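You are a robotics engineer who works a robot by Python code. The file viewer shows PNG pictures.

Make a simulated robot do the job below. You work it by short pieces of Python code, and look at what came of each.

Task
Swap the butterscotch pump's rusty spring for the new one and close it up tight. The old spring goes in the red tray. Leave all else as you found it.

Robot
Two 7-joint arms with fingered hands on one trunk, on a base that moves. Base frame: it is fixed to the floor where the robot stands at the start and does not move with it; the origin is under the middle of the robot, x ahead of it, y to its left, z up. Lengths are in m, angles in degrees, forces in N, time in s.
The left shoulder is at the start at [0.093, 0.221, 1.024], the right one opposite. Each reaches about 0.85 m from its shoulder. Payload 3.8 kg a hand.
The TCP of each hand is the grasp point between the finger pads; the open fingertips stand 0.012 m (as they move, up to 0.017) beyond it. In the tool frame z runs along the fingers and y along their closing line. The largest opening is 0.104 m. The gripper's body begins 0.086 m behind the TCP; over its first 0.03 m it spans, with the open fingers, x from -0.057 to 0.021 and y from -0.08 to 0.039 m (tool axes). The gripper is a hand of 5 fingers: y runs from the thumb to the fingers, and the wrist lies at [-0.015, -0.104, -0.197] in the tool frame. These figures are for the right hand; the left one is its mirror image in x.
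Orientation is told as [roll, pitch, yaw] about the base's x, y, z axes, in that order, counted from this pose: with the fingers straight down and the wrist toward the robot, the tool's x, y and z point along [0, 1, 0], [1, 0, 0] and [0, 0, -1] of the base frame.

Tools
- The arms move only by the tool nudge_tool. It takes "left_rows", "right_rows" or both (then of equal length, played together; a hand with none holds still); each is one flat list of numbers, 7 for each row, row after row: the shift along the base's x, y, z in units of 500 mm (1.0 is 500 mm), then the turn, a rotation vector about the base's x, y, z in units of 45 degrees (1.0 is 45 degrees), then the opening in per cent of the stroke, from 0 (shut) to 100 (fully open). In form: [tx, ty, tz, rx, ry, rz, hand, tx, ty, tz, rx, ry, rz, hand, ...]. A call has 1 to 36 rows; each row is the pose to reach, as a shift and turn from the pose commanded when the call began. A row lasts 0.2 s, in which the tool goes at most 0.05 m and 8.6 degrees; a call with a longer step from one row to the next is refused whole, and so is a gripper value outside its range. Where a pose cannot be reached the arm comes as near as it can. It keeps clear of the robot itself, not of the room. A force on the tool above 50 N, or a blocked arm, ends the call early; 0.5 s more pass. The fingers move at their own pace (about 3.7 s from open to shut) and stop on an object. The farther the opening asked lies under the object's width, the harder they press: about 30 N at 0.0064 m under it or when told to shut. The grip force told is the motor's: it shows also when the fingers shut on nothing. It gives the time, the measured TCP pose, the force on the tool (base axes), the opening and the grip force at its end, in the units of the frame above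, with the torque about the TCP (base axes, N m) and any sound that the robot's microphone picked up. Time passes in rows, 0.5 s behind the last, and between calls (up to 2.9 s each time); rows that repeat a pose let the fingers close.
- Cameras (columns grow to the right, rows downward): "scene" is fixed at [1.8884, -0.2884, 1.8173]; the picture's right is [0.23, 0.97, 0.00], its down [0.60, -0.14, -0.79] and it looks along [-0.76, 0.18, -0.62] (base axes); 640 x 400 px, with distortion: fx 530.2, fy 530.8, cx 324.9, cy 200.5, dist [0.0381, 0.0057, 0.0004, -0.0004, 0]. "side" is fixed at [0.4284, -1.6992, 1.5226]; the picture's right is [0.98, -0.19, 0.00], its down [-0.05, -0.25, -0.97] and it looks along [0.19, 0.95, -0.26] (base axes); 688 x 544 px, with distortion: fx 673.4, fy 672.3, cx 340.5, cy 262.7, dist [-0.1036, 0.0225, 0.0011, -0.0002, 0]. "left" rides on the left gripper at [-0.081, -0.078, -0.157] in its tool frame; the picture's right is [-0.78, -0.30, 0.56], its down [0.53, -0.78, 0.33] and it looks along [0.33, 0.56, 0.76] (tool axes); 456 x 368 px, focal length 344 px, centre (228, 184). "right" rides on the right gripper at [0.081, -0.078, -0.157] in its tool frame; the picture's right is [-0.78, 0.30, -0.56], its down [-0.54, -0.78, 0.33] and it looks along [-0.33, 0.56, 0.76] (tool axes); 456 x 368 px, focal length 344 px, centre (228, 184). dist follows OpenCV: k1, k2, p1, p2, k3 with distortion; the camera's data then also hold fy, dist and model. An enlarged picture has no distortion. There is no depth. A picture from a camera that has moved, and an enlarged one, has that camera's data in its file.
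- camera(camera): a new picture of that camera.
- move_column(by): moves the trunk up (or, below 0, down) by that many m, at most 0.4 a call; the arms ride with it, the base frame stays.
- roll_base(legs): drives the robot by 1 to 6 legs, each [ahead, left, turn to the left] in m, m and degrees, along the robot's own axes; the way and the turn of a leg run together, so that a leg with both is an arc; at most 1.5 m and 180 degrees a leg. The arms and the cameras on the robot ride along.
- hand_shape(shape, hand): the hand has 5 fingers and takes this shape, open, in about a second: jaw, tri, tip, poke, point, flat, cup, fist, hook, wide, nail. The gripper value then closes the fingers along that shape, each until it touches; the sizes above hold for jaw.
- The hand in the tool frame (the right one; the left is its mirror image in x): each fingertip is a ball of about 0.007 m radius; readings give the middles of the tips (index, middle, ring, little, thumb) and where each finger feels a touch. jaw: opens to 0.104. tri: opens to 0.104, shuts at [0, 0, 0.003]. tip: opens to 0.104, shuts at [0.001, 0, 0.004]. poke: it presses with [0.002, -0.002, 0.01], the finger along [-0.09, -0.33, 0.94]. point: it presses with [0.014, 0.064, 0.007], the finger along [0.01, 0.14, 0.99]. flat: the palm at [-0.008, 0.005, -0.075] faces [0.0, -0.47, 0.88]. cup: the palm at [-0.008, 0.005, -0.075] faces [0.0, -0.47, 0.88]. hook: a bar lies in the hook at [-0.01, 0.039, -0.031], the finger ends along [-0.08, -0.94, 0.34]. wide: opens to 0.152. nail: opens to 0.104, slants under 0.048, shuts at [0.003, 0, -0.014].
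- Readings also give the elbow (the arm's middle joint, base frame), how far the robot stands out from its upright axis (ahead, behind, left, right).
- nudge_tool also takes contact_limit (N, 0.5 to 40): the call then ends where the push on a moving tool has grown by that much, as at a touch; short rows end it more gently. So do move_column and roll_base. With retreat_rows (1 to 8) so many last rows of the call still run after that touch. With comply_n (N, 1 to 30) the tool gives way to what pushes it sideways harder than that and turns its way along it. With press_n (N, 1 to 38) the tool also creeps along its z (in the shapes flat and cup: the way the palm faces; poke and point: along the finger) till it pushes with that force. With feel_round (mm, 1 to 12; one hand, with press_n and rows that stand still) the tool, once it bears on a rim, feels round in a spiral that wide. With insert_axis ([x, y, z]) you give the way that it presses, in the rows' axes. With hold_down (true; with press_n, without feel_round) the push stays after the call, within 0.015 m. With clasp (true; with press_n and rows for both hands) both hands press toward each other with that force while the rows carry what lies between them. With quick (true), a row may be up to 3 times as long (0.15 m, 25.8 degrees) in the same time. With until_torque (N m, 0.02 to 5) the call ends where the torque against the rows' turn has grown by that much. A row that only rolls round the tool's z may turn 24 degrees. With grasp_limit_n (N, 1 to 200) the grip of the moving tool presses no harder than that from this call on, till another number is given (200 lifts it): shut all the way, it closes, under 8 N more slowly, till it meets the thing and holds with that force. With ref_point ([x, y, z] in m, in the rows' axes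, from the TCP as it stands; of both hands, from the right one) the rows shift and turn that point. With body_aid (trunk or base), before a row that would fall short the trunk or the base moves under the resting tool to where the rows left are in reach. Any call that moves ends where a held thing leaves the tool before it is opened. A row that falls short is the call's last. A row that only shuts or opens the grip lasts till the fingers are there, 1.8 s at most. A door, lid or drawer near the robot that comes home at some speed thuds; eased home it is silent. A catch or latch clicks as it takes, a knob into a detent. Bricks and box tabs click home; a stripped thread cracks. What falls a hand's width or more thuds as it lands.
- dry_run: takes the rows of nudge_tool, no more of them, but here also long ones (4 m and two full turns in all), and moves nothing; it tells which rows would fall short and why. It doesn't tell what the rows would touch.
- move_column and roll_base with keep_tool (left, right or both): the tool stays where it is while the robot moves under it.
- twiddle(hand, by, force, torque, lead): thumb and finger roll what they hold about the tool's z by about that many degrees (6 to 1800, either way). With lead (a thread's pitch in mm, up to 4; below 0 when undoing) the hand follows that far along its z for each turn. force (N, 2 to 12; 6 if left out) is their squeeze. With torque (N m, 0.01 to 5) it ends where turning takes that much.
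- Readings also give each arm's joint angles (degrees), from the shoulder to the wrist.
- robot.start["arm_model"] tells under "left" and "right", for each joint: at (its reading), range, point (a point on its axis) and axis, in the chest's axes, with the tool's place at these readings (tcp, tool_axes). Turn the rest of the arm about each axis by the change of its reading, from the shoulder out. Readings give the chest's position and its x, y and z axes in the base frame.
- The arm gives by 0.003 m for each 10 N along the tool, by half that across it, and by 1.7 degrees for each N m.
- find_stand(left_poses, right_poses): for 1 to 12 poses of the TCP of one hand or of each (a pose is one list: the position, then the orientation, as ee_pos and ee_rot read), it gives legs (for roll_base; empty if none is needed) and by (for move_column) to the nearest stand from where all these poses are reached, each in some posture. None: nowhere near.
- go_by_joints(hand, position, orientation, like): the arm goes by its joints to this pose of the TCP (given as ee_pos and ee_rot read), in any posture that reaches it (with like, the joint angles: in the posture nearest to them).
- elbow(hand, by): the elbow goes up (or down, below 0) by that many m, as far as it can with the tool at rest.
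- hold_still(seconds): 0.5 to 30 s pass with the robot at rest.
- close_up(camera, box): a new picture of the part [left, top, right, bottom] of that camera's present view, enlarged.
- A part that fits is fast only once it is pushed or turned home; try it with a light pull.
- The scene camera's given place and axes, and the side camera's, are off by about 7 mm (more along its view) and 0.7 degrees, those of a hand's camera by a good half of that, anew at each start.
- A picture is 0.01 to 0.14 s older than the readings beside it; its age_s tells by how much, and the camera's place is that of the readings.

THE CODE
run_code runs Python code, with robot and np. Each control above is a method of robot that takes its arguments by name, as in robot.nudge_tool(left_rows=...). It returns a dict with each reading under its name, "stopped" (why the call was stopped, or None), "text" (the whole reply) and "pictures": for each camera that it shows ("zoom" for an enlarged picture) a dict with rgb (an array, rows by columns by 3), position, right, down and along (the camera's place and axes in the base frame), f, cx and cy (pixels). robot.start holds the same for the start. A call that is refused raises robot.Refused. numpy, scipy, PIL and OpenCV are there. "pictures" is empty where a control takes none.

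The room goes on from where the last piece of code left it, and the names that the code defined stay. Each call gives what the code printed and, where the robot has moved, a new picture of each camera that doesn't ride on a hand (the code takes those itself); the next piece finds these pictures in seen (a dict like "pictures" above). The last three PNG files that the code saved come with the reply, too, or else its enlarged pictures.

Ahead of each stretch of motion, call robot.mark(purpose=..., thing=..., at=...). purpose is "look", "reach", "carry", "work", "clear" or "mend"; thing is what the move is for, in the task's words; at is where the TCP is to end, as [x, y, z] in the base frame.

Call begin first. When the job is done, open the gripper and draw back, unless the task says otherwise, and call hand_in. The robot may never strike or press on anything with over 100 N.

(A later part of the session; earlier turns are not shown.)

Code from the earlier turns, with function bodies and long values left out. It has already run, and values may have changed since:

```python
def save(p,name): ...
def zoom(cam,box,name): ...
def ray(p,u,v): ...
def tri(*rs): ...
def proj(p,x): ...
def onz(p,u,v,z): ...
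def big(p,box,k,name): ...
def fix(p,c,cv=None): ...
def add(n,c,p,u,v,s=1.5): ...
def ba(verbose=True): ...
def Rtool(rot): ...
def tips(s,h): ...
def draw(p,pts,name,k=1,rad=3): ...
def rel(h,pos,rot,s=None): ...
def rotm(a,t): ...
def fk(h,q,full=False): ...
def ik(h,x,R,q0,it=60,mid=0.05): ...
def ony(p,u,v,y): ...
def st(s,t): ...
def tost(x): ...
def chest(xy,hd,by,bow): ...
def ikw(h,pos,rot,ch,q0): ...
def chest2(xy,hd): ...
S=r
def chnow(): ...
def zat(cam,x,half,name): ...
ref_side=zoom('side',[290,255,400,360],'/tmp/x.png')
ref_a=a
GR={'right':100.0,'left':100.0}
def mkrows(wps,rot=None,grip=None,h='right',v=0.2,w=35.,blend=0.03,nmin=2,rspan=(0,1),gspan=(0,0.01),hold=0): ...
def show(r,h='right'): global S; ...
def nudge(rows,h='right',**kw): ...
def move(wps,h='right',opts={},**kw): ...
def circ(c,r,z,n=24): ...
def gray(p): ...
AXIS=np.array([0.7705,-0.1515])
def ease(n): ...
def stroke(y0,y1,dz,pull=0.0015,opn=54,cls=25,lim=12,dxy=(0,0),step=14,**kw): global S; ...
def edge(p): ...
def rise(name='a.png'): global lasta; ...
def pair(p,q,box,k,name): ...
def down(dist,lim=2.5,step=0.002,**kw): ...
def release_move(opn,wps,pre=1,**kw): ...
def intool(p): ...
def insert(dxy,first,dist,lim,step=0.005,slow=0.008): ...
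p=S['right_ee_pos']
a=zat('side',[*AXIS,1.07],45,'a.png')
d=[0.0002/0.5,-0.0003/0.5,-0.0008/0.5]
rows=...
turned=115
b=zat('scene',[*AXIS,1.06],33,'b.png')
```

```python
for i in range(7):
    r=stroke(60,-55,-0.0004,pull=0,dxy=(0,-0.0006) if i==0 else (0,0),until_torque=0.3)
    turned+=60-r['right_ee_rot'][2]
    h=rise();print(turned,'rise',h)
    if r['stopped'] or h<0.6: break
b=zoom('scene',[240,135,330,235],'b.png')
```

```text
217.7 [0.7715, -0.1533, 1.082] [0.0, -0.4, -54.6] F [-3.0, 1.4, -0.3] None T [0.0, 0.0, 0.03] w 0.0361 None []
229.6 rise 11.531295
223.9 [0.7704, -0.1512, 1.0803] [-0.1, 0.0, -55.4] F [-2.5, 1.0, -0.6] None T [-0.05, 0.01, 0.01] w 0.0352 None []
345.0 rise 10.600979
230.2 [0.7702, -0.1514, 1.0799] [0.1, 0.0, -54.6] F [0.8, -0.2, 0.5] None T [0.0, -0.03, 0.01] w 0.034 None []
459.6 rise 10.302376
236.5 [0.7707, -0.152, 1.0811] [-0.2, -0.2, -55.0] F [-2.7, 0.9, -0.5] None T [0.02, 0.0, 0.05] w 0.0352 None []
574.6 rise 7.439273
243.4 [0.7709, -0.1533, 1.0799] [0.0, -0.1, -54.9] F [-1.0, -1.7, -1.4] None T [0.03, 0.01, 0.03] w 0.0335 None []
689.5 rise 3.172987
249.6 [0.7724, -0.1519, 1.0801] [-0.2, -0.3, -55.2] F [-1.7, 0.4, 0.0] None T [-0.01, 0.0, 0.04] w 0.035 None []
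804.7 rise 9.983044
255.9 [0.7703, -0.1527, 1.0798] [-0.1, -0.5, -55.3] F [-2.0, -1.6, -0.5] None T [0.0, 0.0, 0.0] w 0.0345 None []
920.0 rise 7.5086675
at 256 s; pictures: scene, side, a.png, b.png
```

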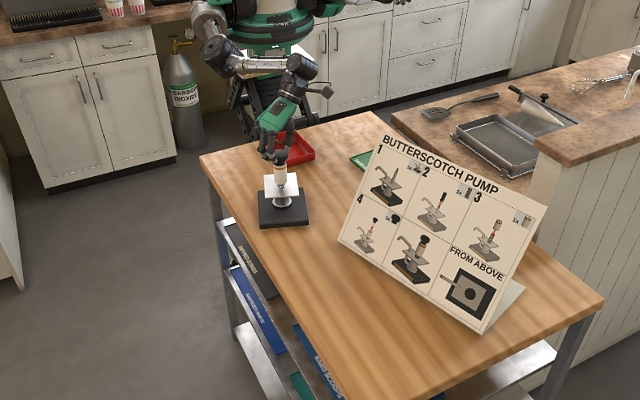

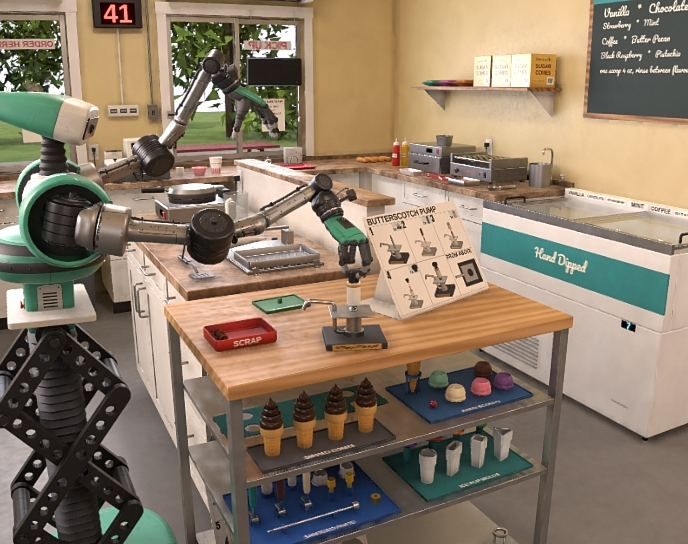

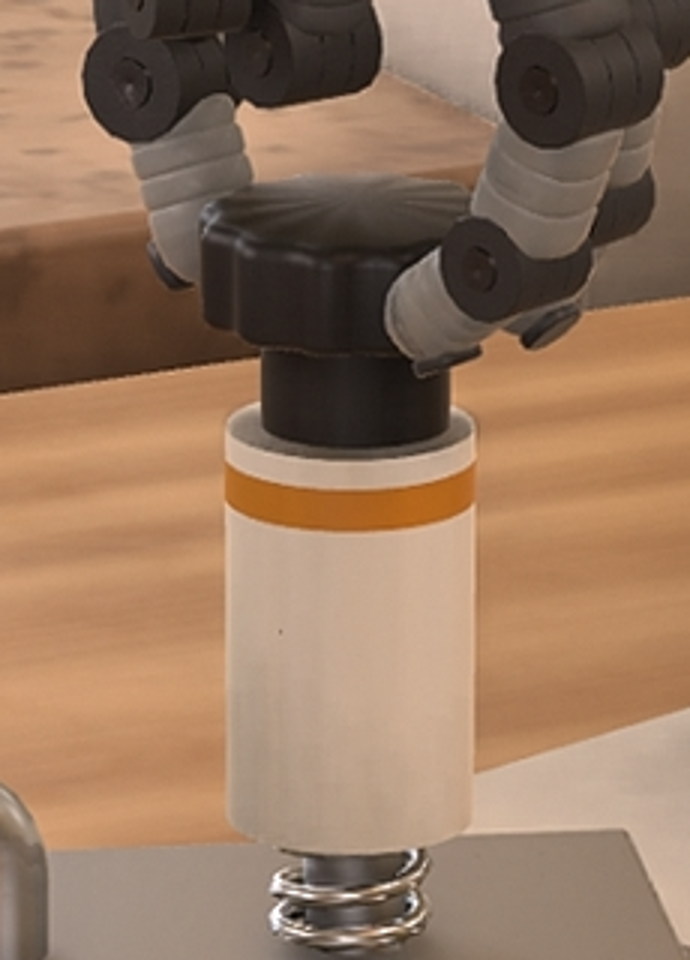

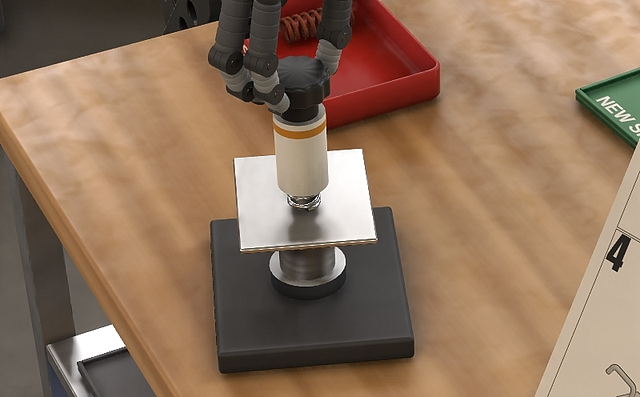

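```python
def edge(p):
    out=[]
    for c0 in list(range(322,330))+list(range(368,376)):
        g=gray(p)[:,c0];seg=g[212:240];i=212+int(np.argmax(seg>55))
        out.append(i-1+(55-g[i-1])/(g[i]-g[i-1]))
    return np.mean(out)
def topedge(p):
    rgb=np.asarray(p['rgb']).astype(float);out=[]
    for c0 in range(340,358):
        g=rgb[:,c0,0]-rgb[:,c0,2];hi=g[124:130].mean();lo=g[146:152].mean();m=(hi+lo)/2
        i=128+int(np.argmax(g[128:150]<m));out.append(i-1+(g[i-1]-m)/(g[i-1]-g[i]))
    return np.mean(out)
h=rise();print(h,(topedge(ref_a)-topedge(lasta))*3/7.02)
if h>0.4:
    r=stroke(60,-55,-0.0004,pull=0,dxy=(-0.0004,0),until_torque=0.2,step=11)
    turned+=60-r['right_ee_rot'][2]
    h=rise();print(turned,'rise',h,(topedge(ref_a)-topedge(lasta))*3/7.02)
pair(ref_a,lasta,(280,115,415,265),5,'a.png');b=zoom('scene',[240,135,330,235],'b.png')
```

```text
0.39088583 0.5729870739070628
at 256 s; pictures: a.png, b.png
```

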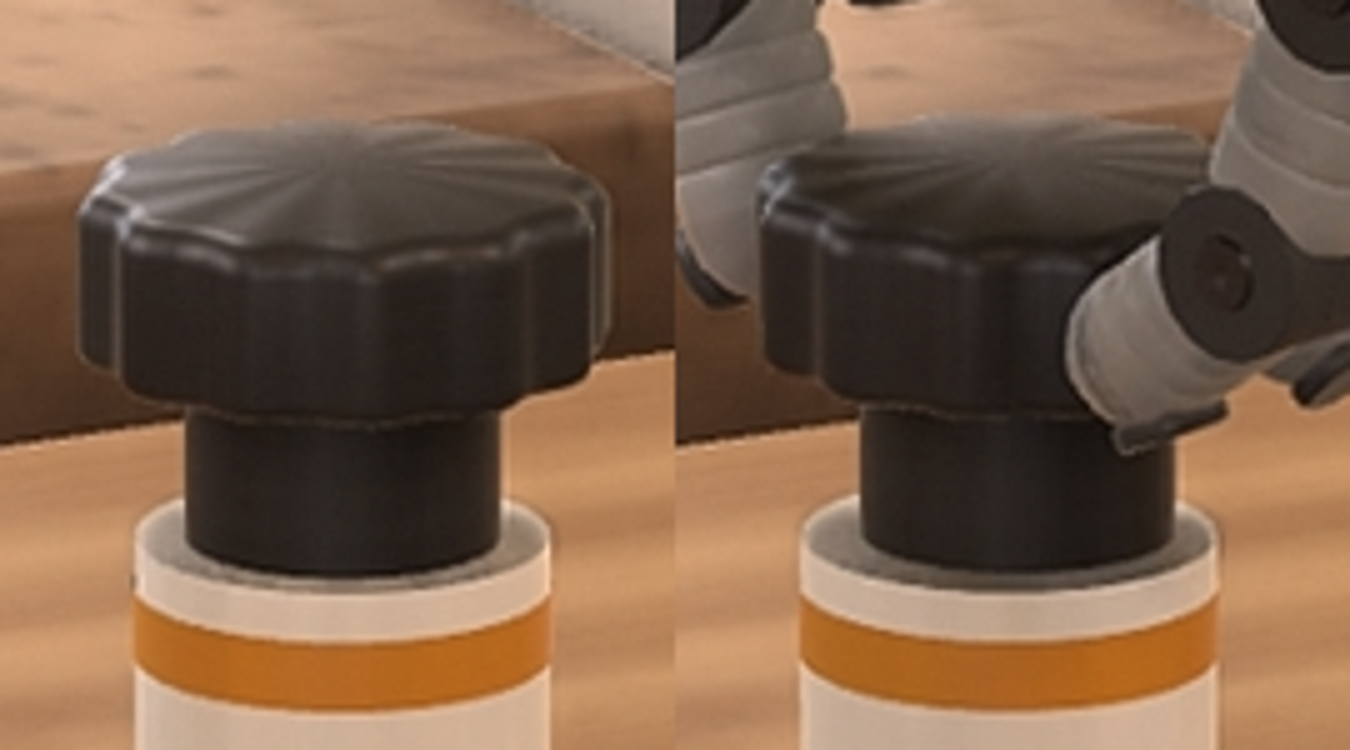

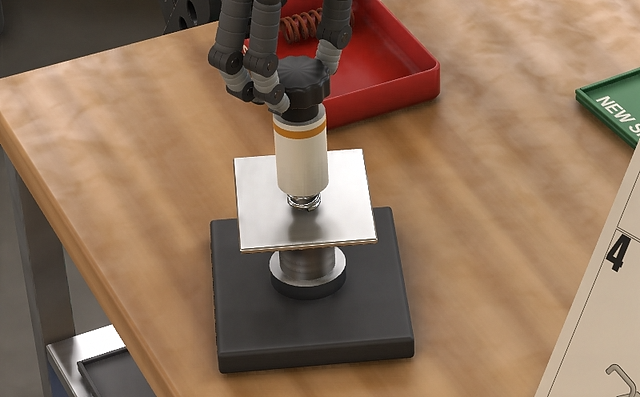

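```python
def final_stroke(y0,angles,dz,lim,tq,dxy=(0,0)):
    cur=S['right_ee_rot'][2];d=[dxy[0]/0.5,dxy[1]/0.5,dz/0.5]
    rows=(d+[0,0,0,54])*2
    for u in ease(int(np.ceil(abs(y0-cur)/18))): rows+=d+[0,0,u*(y0-cur)/45,54]
    rows+=d+[0,0,(y0-cur)/45,25]
    for an in angles: rows+=d+[0,0,(y0-cur-an)/45,25]
    return nudge(rows,grasp_limit_n=lim,until_torque=tq)
robot.mark(purpose='work',thing='knob of the butterscotch pump (tighten)',at=[*map(float,AXIS),1.079])
r=final_stroke(60,np.cumsum([8,13,15,15,14,12,10,8,6,5,5,4]),-0.0004,14,0.25,dxy=(-0.0004,0))
turned+=60-r['right_ee_rot'][2]
h=rise();print(turned,'rise',h,(topedge(ref_a)-topedge(lasta))*3/7.02)
pair(ref_a,lasta,(280,115,415,265),5,'a.png');b=zoom('scene',[240,135,330,235],'b.png')
```

```text
time: 262.7
right_ee_pos: [0.772, -0.1512, 1.0787]
right_ee_rot: [0.2, -0.3, -54.7]
right_contact_force: [1.6, -1.4, -0.1]
right_wrist_torque: [-0.03, 0.0, 0.04]
right_grip_width: 0.0333
right_finger_force: 13.8
right_shape: tri
right_fingertips: [[0.0079, 0.023, 0.0047], [-0.0084, 0.0243, 0.0034], [-0.0247, -0.0036, -0.0664], [-0.0374, -0.0047, -0.0703], [0.0003, -0.0268, 0.0036]]
right_touch: [[0.0086, 0.0176, 0.0041], [-0.0081, 0.0191, 0.0045], -, -, [-0.002, -0.0208, 0.0028]]
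right_joint angles: [79.6, 16.5, -53.8, 48.5, 19.9, -103.6, 84.2]
right joints allow a turn about the tool's z of: [10.0, -130.0]
1034.7 rise 0.045143846 0.26199702481753234
at 263 s; pictures: scene, side, a.png, b.png
```

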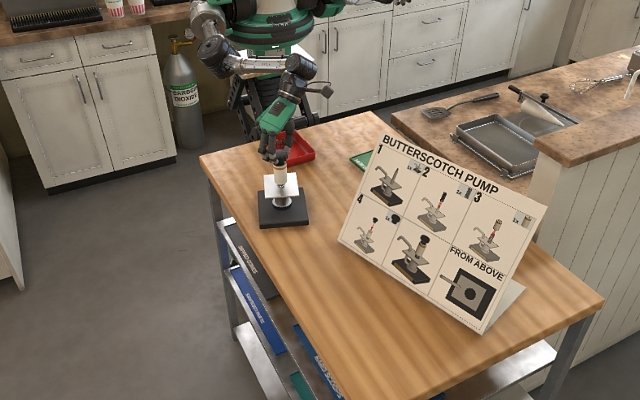

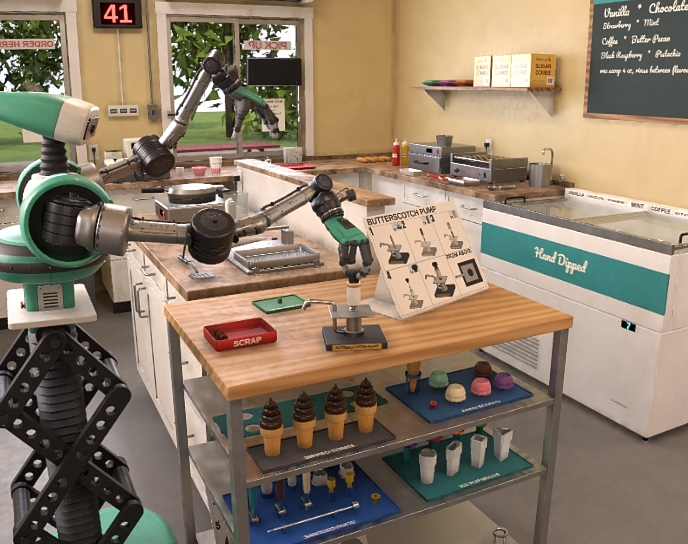

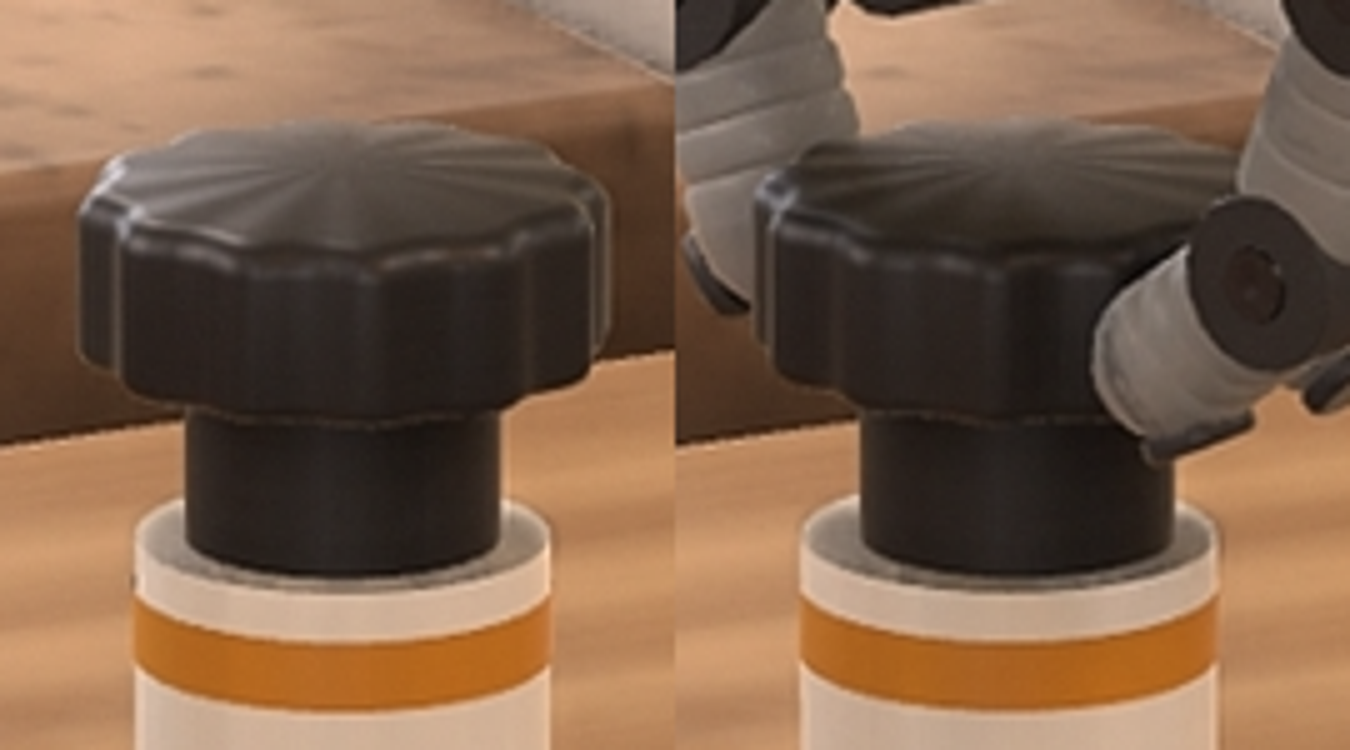

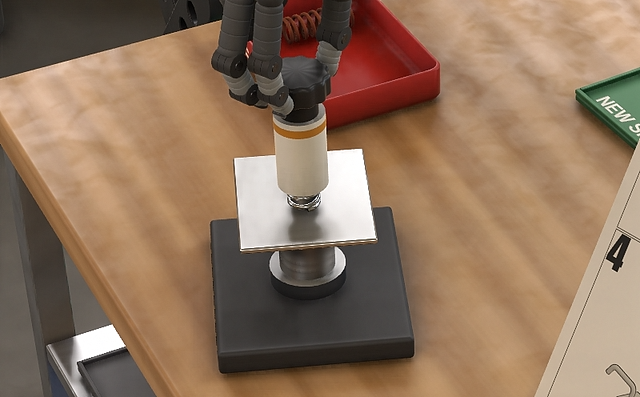

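```python
r=final_stroke(45,np.cumsum([5,6,6,5]+[3.5]*18),-0.0002,22,0.3,dxy=(0,-0.0003))
turned+=45-r['right_ee_rot'][2]
h=rise();print(turned,'rise',h,(topedge(ref_a)-topedge(lasta))*3/7.02)
pair(ref_a,lasta,(280,115,415,265),5,'a.png');b=zoom('scene',[240,135,330,235],'b.png');c=zat('right',[*AXIS,1.075],90,'c.png');tight0=c
```

```text
time: 271.2
right_ee_pos: [0.769, -0.1531, 1.0807]
right_ee_rot: [0.0, 0.0, -40.0]
right_contact_force: [-0.8, 0.0, 1.1]
right_wrist_torque: [0.03, 0.03, 0.08]
right_grip_width: 0.0318
right_finger_force: 21.7
right_shape: tri
right_fingertips: [[0.0087, 0.0245, 0.0042], [-0.0087, 0.023, 0.003], [-0.0247, -0.0036, -0.0664], [-0.0372, -0.0048, -0.0713], [-0.0009, -0.0253, 0.0034]]
right_touch: [[0.0076, 0.0186, 0.0036], [-0.0085, 0.0191, 0.0021], -, -, [0.0, -0.0213, 0.003]]
right_joint angles: [75.8, 22.9, -52.3, 59.9, 22.7, -99.3, 73.3]
right joints allow a turn about the tool's z of: [30.0, -110.0]
1119.7 rise -0.10767879 -0.025621279330918588
at 271 s; pictures: scene, side, a.png, b.png, c.png
```

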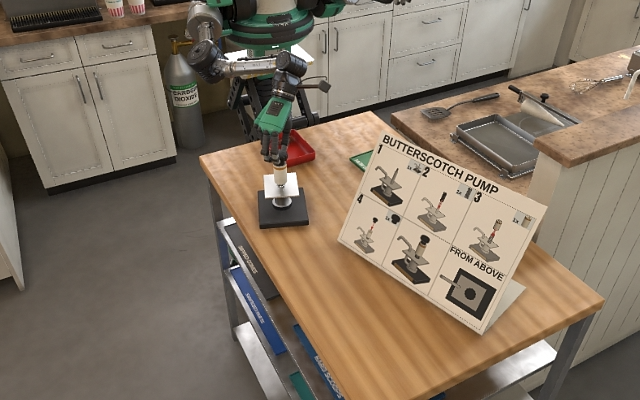

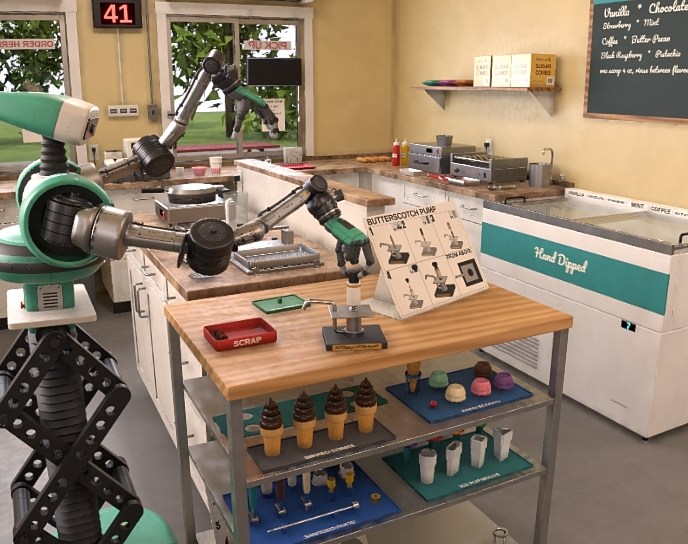

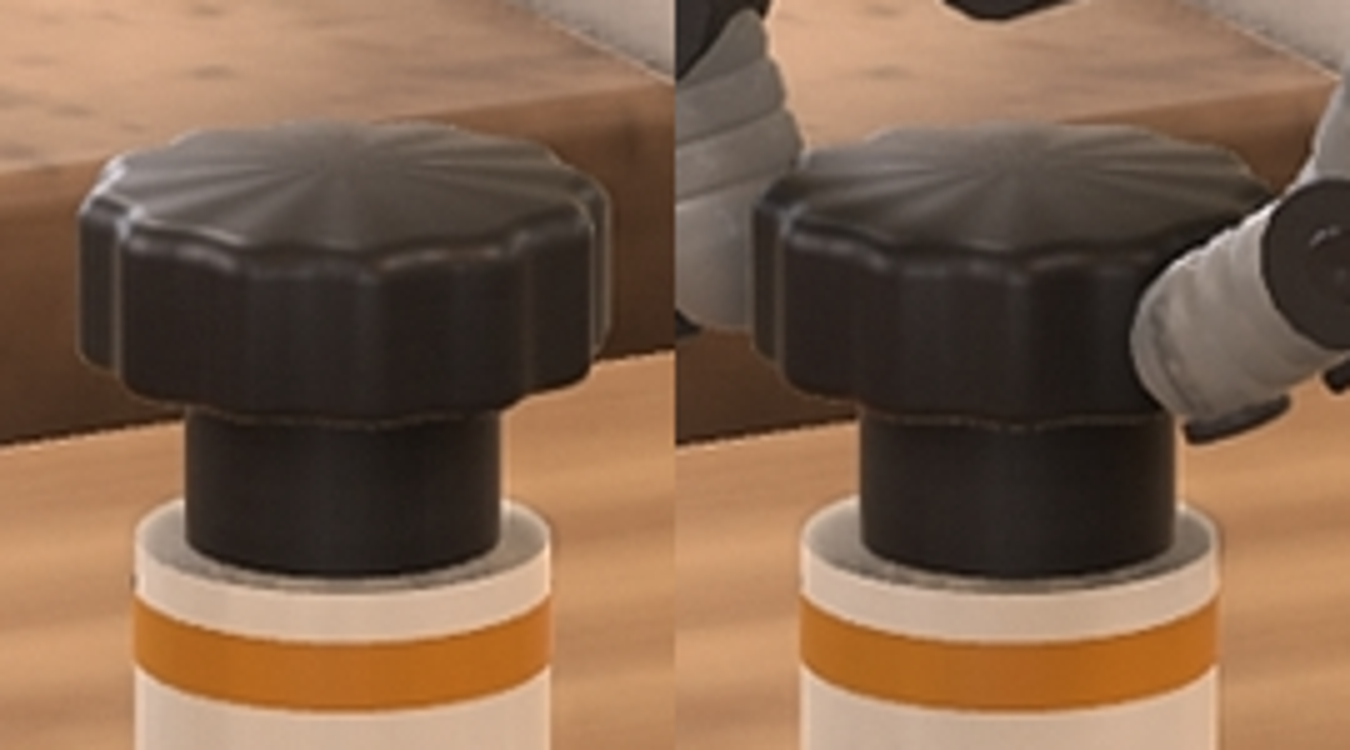

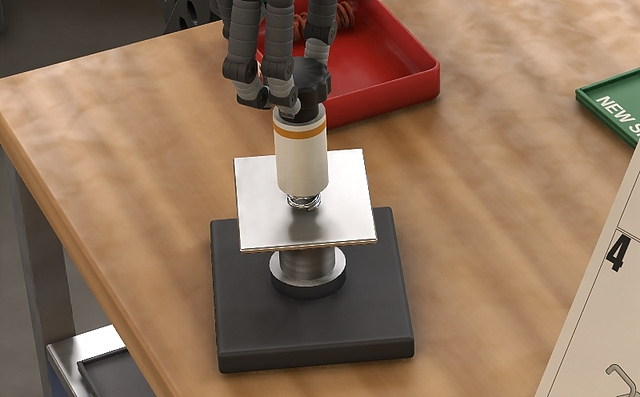

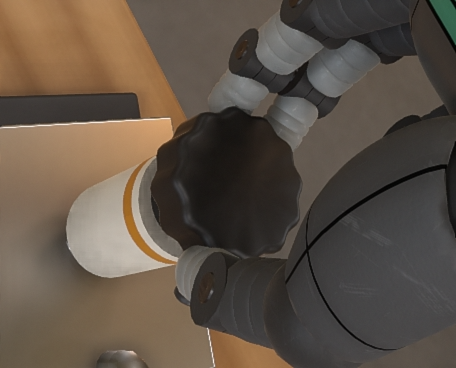

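```python
rows=[]
for k in range(1,11): rows+=[0,0,0,0,0,-2.0*k/45,25]
y_=S['right_ee_rot'][2]
r=nudge(rows,until_torque=0.2)
turned+=y_-r['right_ee_rot'][2]
h=rise();print(turned,'rise',h,(topedge(ref_a)-topedge(lasta))*3/7.02)
pair(ref_a,lasta,(280,115,415,265),5,'a.png');b=zoom('scene',[240,135,330,235],'b.png');c=zat('right',[*AXIS,1.075],90,'c.png');pair(tight0,c,(40,60,340,320),2,'c.png')
```

```text
time: 273.6
right_ee_pos: [0.7704, -0.1514, 1.0782]
right_ee_rot: [-0.2, 0.0, -59.5]
right_contact_force: [-2.3, -1.2, -0.4]
right_wrist_torque: [-0.07, -0.03, 0.14]
right_grip_width: 0.0316
right_finger_force: 22.1
right_shape: tri
right_fingertips: [[0.0077, 0.0235, 0.0039], [-0.0091, 0.024, 0.0041], [-0.0247, -0.0036, -0.0664], [-0.0372, -0.0048, -0.0713], [-0.0007, -0.0247, 0.0034]]
right_touch: [[0.0072, 0.0202, 0.0038], [-0.0077, 0.0187, 0.004], -, -, [0.0, -0.021, 0.0032]]
right_joint angles: [80.8, 13.3, -52.3, 42.8, 17.5, -104.8, 86.4]
right joints allow a turn about the tool's z of: [10.0, -130.0]
1139.2 rise -0.163256 -0.13869207913012457
at 274 s; pictures: scene, side, a.png, b.png, c.png
```

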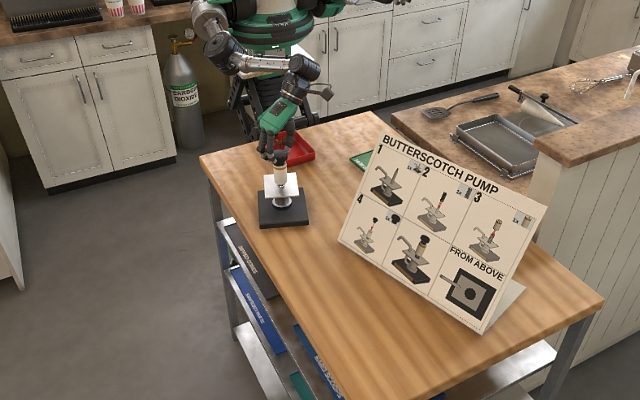

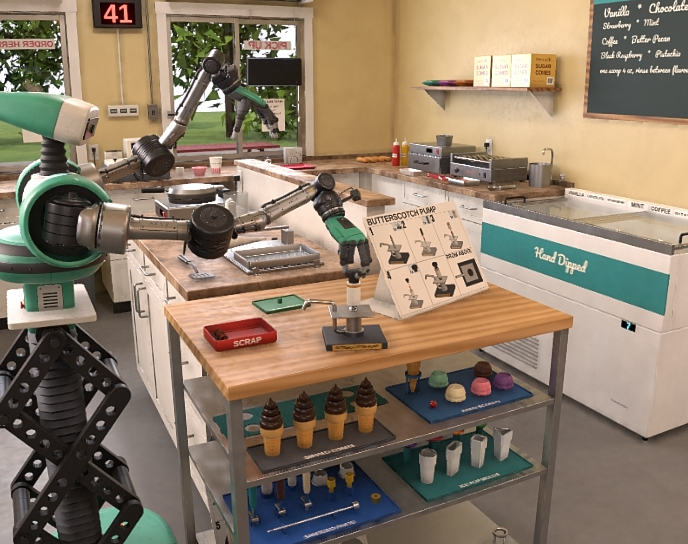

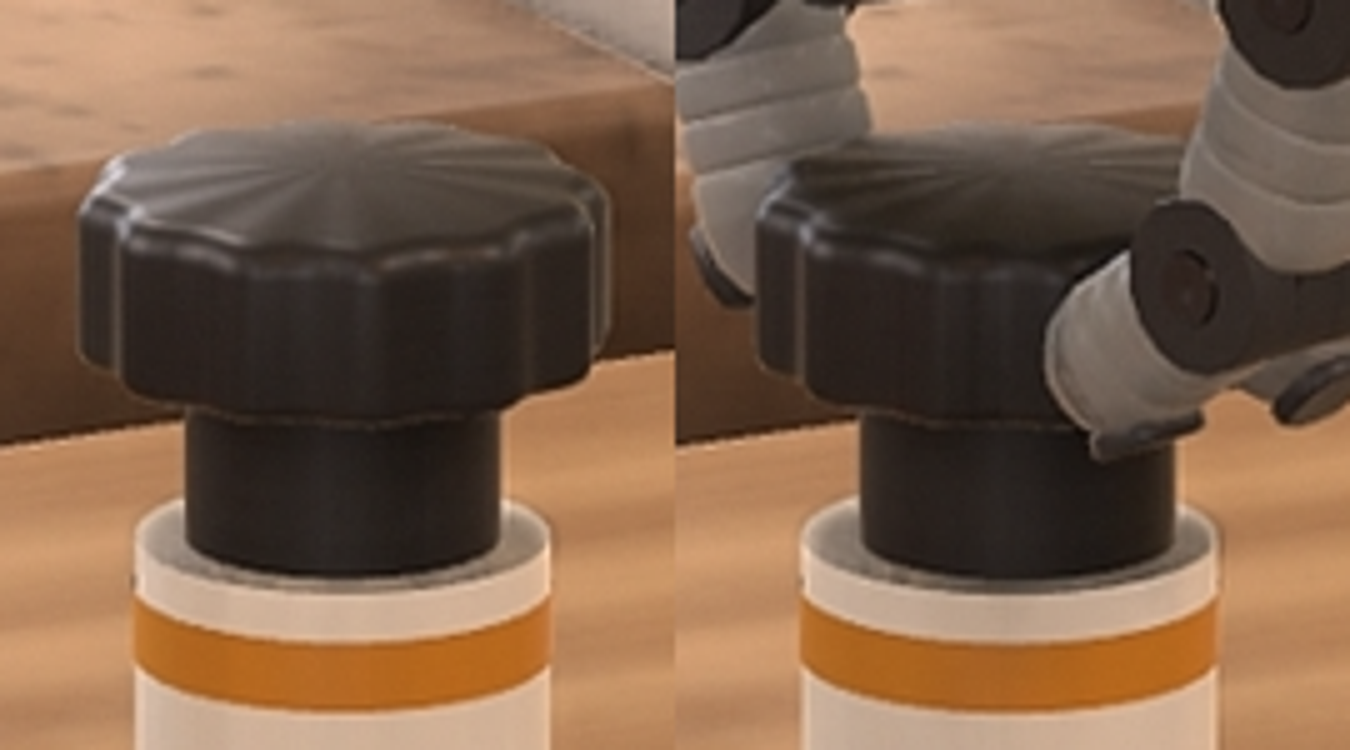

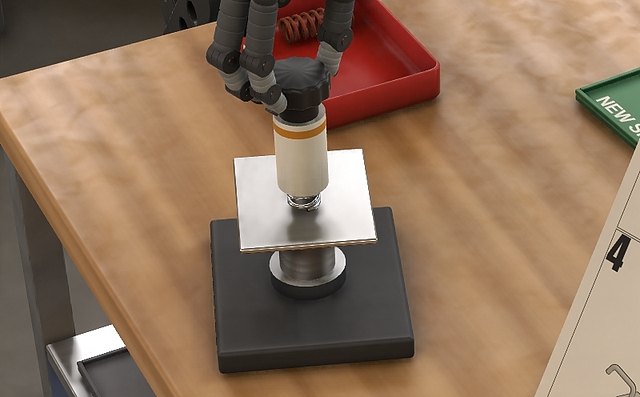

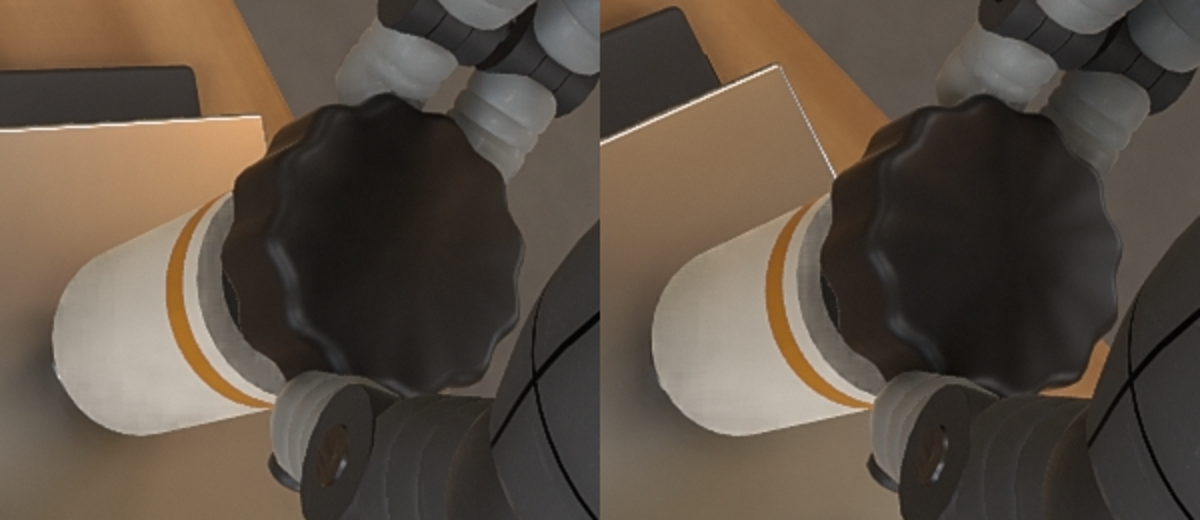

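```python
r=final_stroke(35,np.cumsum([3.0]*23),0.0,22,0.3,dxy=(-0.0003,0))
turned+=35-r['right_ee_rot'][2]
h=rise();print(turned,'rise',h,(topedge(ref_a)-topedge(lasta))*3/7.02)
pair(ref_a,lasta,(280,115,415,265),5,'a.png');b=zoom('scene',[240,135,330,235],'b.png');c=zat('right',[*AXIS,1.075],90,'c.png');tight1=c
```

```text
time: 282.1
right_ee_pos: [0.7703, -0.1521, 1.0781]
right_ee_rot: [-0.2, -0.3, -1.5]
right_contact_force: [2.8, -0.4, 0.4]
right_wrist_torque: [0.04, 0.0, 0.45]
right_grip_width: 0.0306
right_finger_force: 19.9
right_shape: tri
right_fingertips: [[0.0087, 0.0229, 0.004], [-0.0089, 0.0223, 0.0048], [-0.0247, -0.0036, -0.0664], [-0.0367, -0.0056, -0.0714], [-0.0008, -0.0269, 0.0027]]
right_touch: [[0.0076, 0.0195, 0.0039], [-0.0069, 0.0192, 0.0032], -, -, [0.0008, -0.0207, 0.0029]]
right_joint angles: [70.3, 34.9, -49.1, 73.1, 38.1, -81.5, 41.0]
right joints allow a turn about the tool's z of: [70.0, -80.0]
stopped in row 22 (right hand): the torque grew by the amount asked; the commanded pose is now the measured one
1175.7 rise -0.15440069 -0.21011399854585958
at 282 s; pictures: scene, side, a.png, b.png, c.png
```

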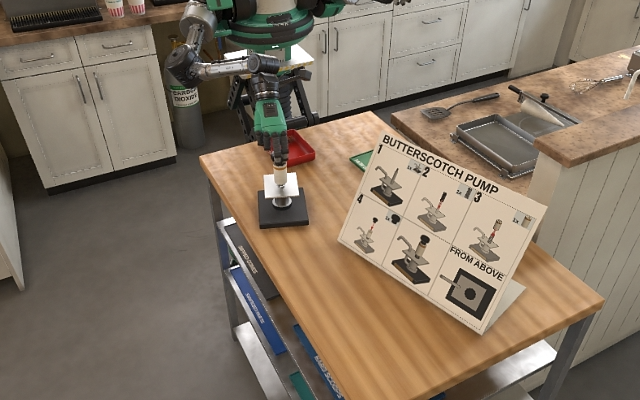

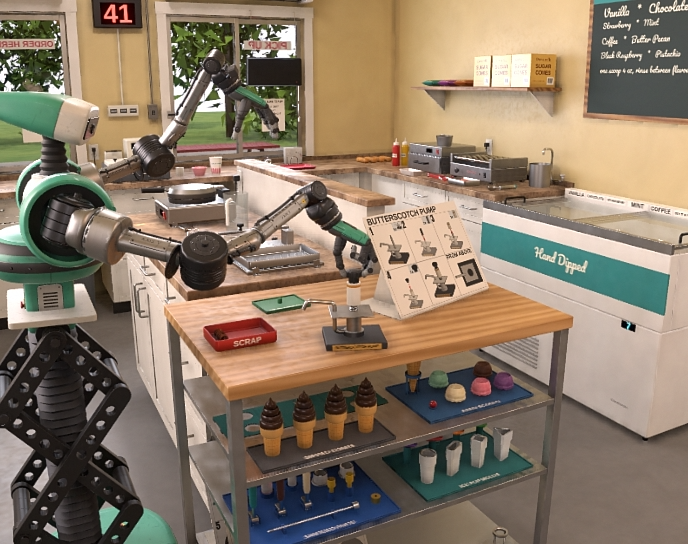

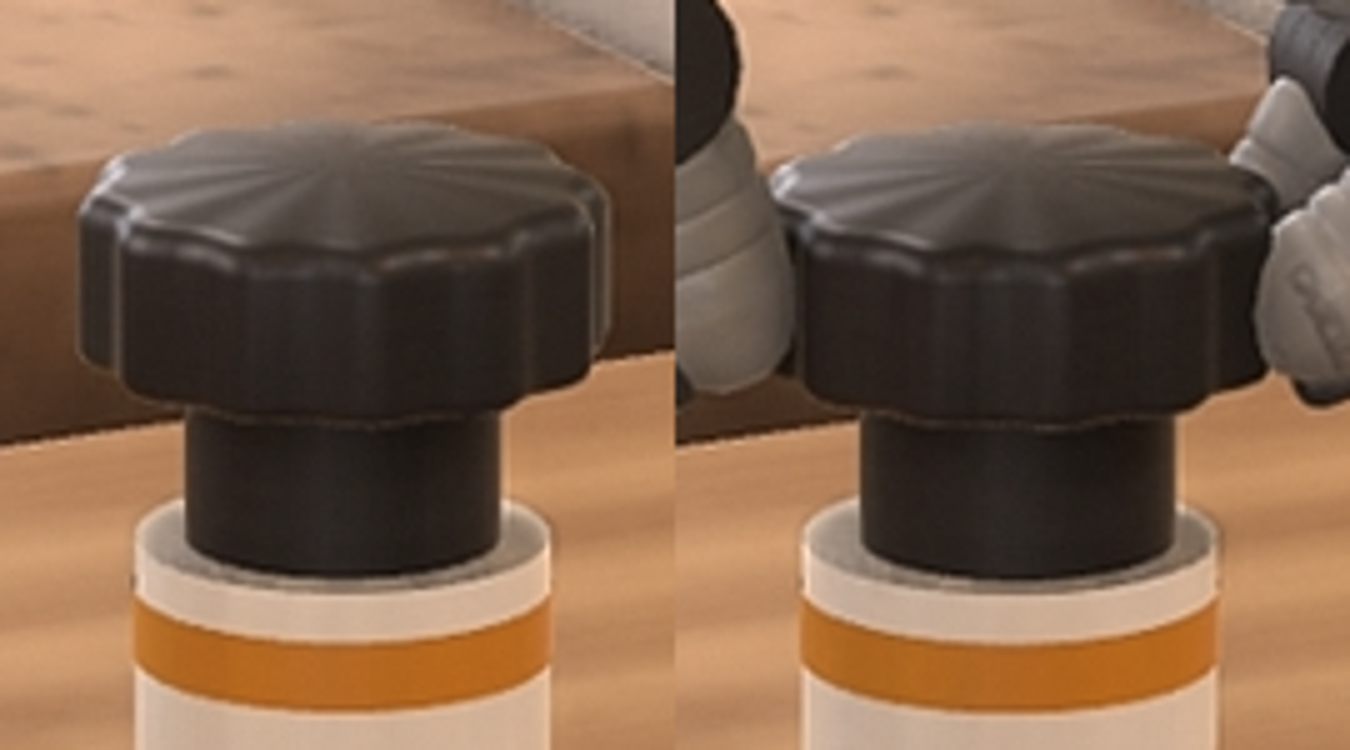

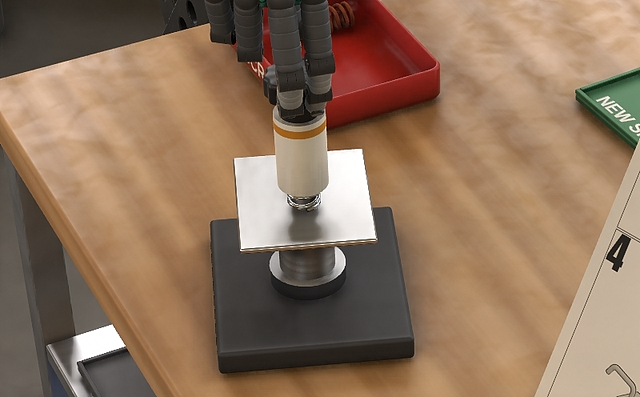

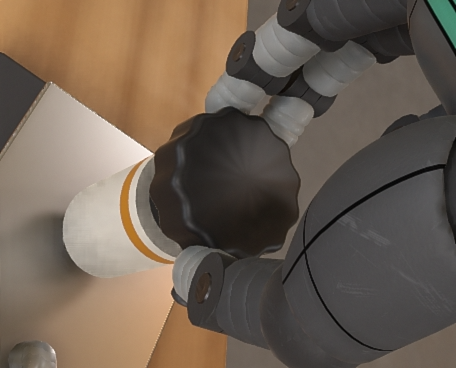

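```python
p=S['right_ee_pos']
robot.mark(purpose='clear',thing='butterscotch pump',at=[0.60,-0.22,1.19])
rows=[0,0,0,0,0,0,58];GR['right']=58
rows+=mkrows([[p[0],p[1],1.15],[0.60,-0.22,1.19]],rot=[0,0,10],grip=100,v=0.2,blend=0.04,rspan=(0.3,1))
print(robot.dry_run(right_rows=[float(x) for x in rows])['text'].split('\n')[0])
r=nudge(rows)
a=zoom('side',[290,255,400,360],'a.png');pair(ref_side,a,(100,40,600,520),1,'a.png')
b=zoom('scene',[190,100,400,235],'b.png');c=zoom('side',[160,260,420,410],'c.png')
h=rise('/tmp/y.png');print(h,(topedge(ref_a)-topedge(lasta))*3/7.02)
pair(ref_side,a,(100,40,600,520),1,'a.png');save(b,'b.png');save(c,'c.png')
```

```text
every row is in reach
time: 285.8
right_ee_pos: [0.6009, -0.2215, 1.1898]
right_ee_rot: [0.2, -0.1, 9.3]
right_contact_force: [0.4, 0.5, 0.4]
right_wrist_torque: [-0.01, 0.01, 0.0]
right_grip_width: 0.096
right_finger_force: 0.0
right_shape: tri
right_fingertips: [[0.0092, 0.0571, 0.0028], [-0.0095, 0.0593, 0.0033], [-0.0251, -0.0074, -0.0553], [-0.0357, -0.0077, -0.0621], [-0.0009, -0.0595, 0.0015]]
right_joint angles: [61.9, 61.9, -30.8, 115.9, 61.6, -98.3, 41.8]
right joints allow a turn about the tool's z of: [140.0, -160.0]
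-0.044393945 -0.09050777732520494
at 288 s; pictures: scene, side, a.png, b.png, c.png
```

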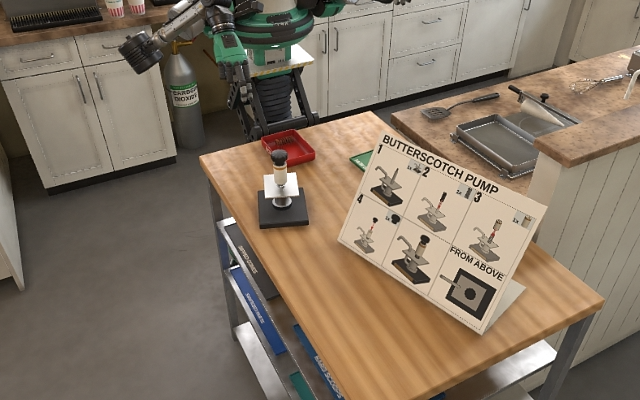

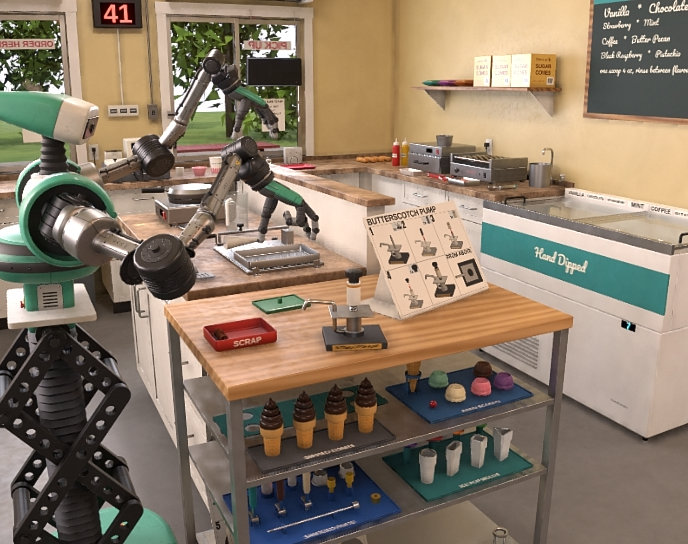

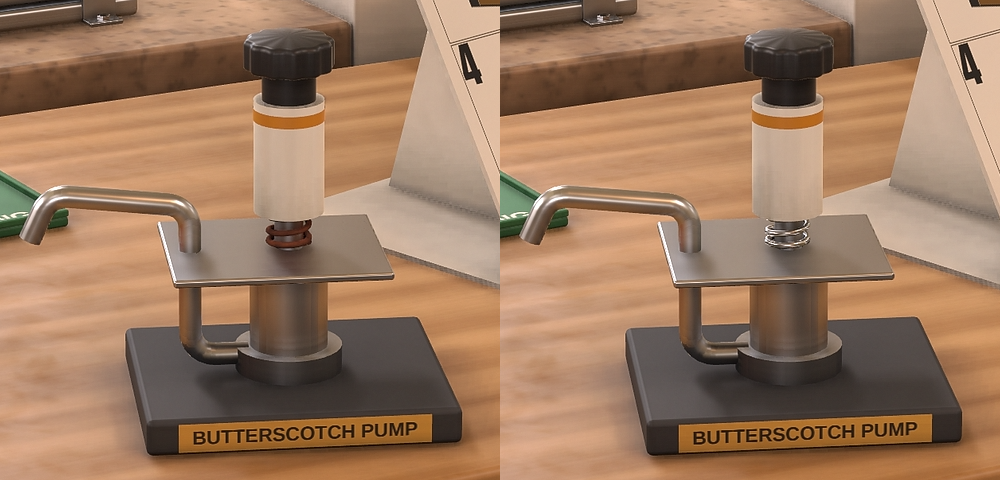

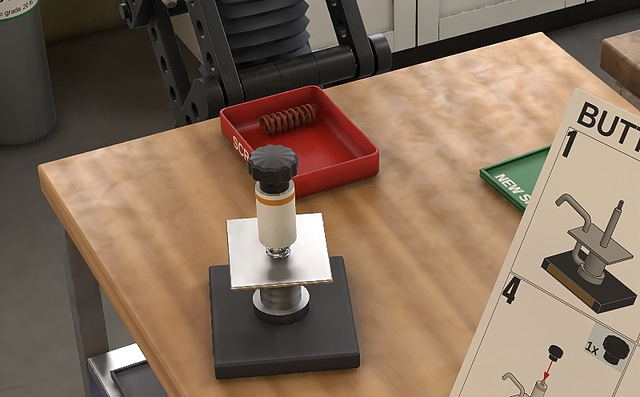

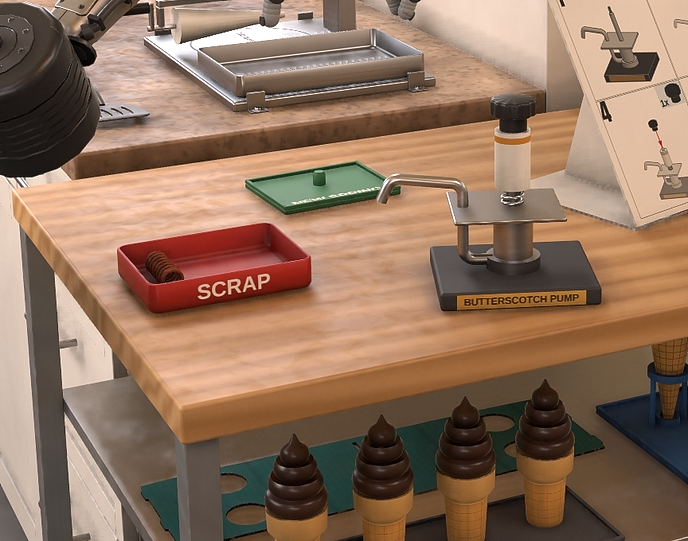

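Request:
hand_in()

```text
Handed in.
```

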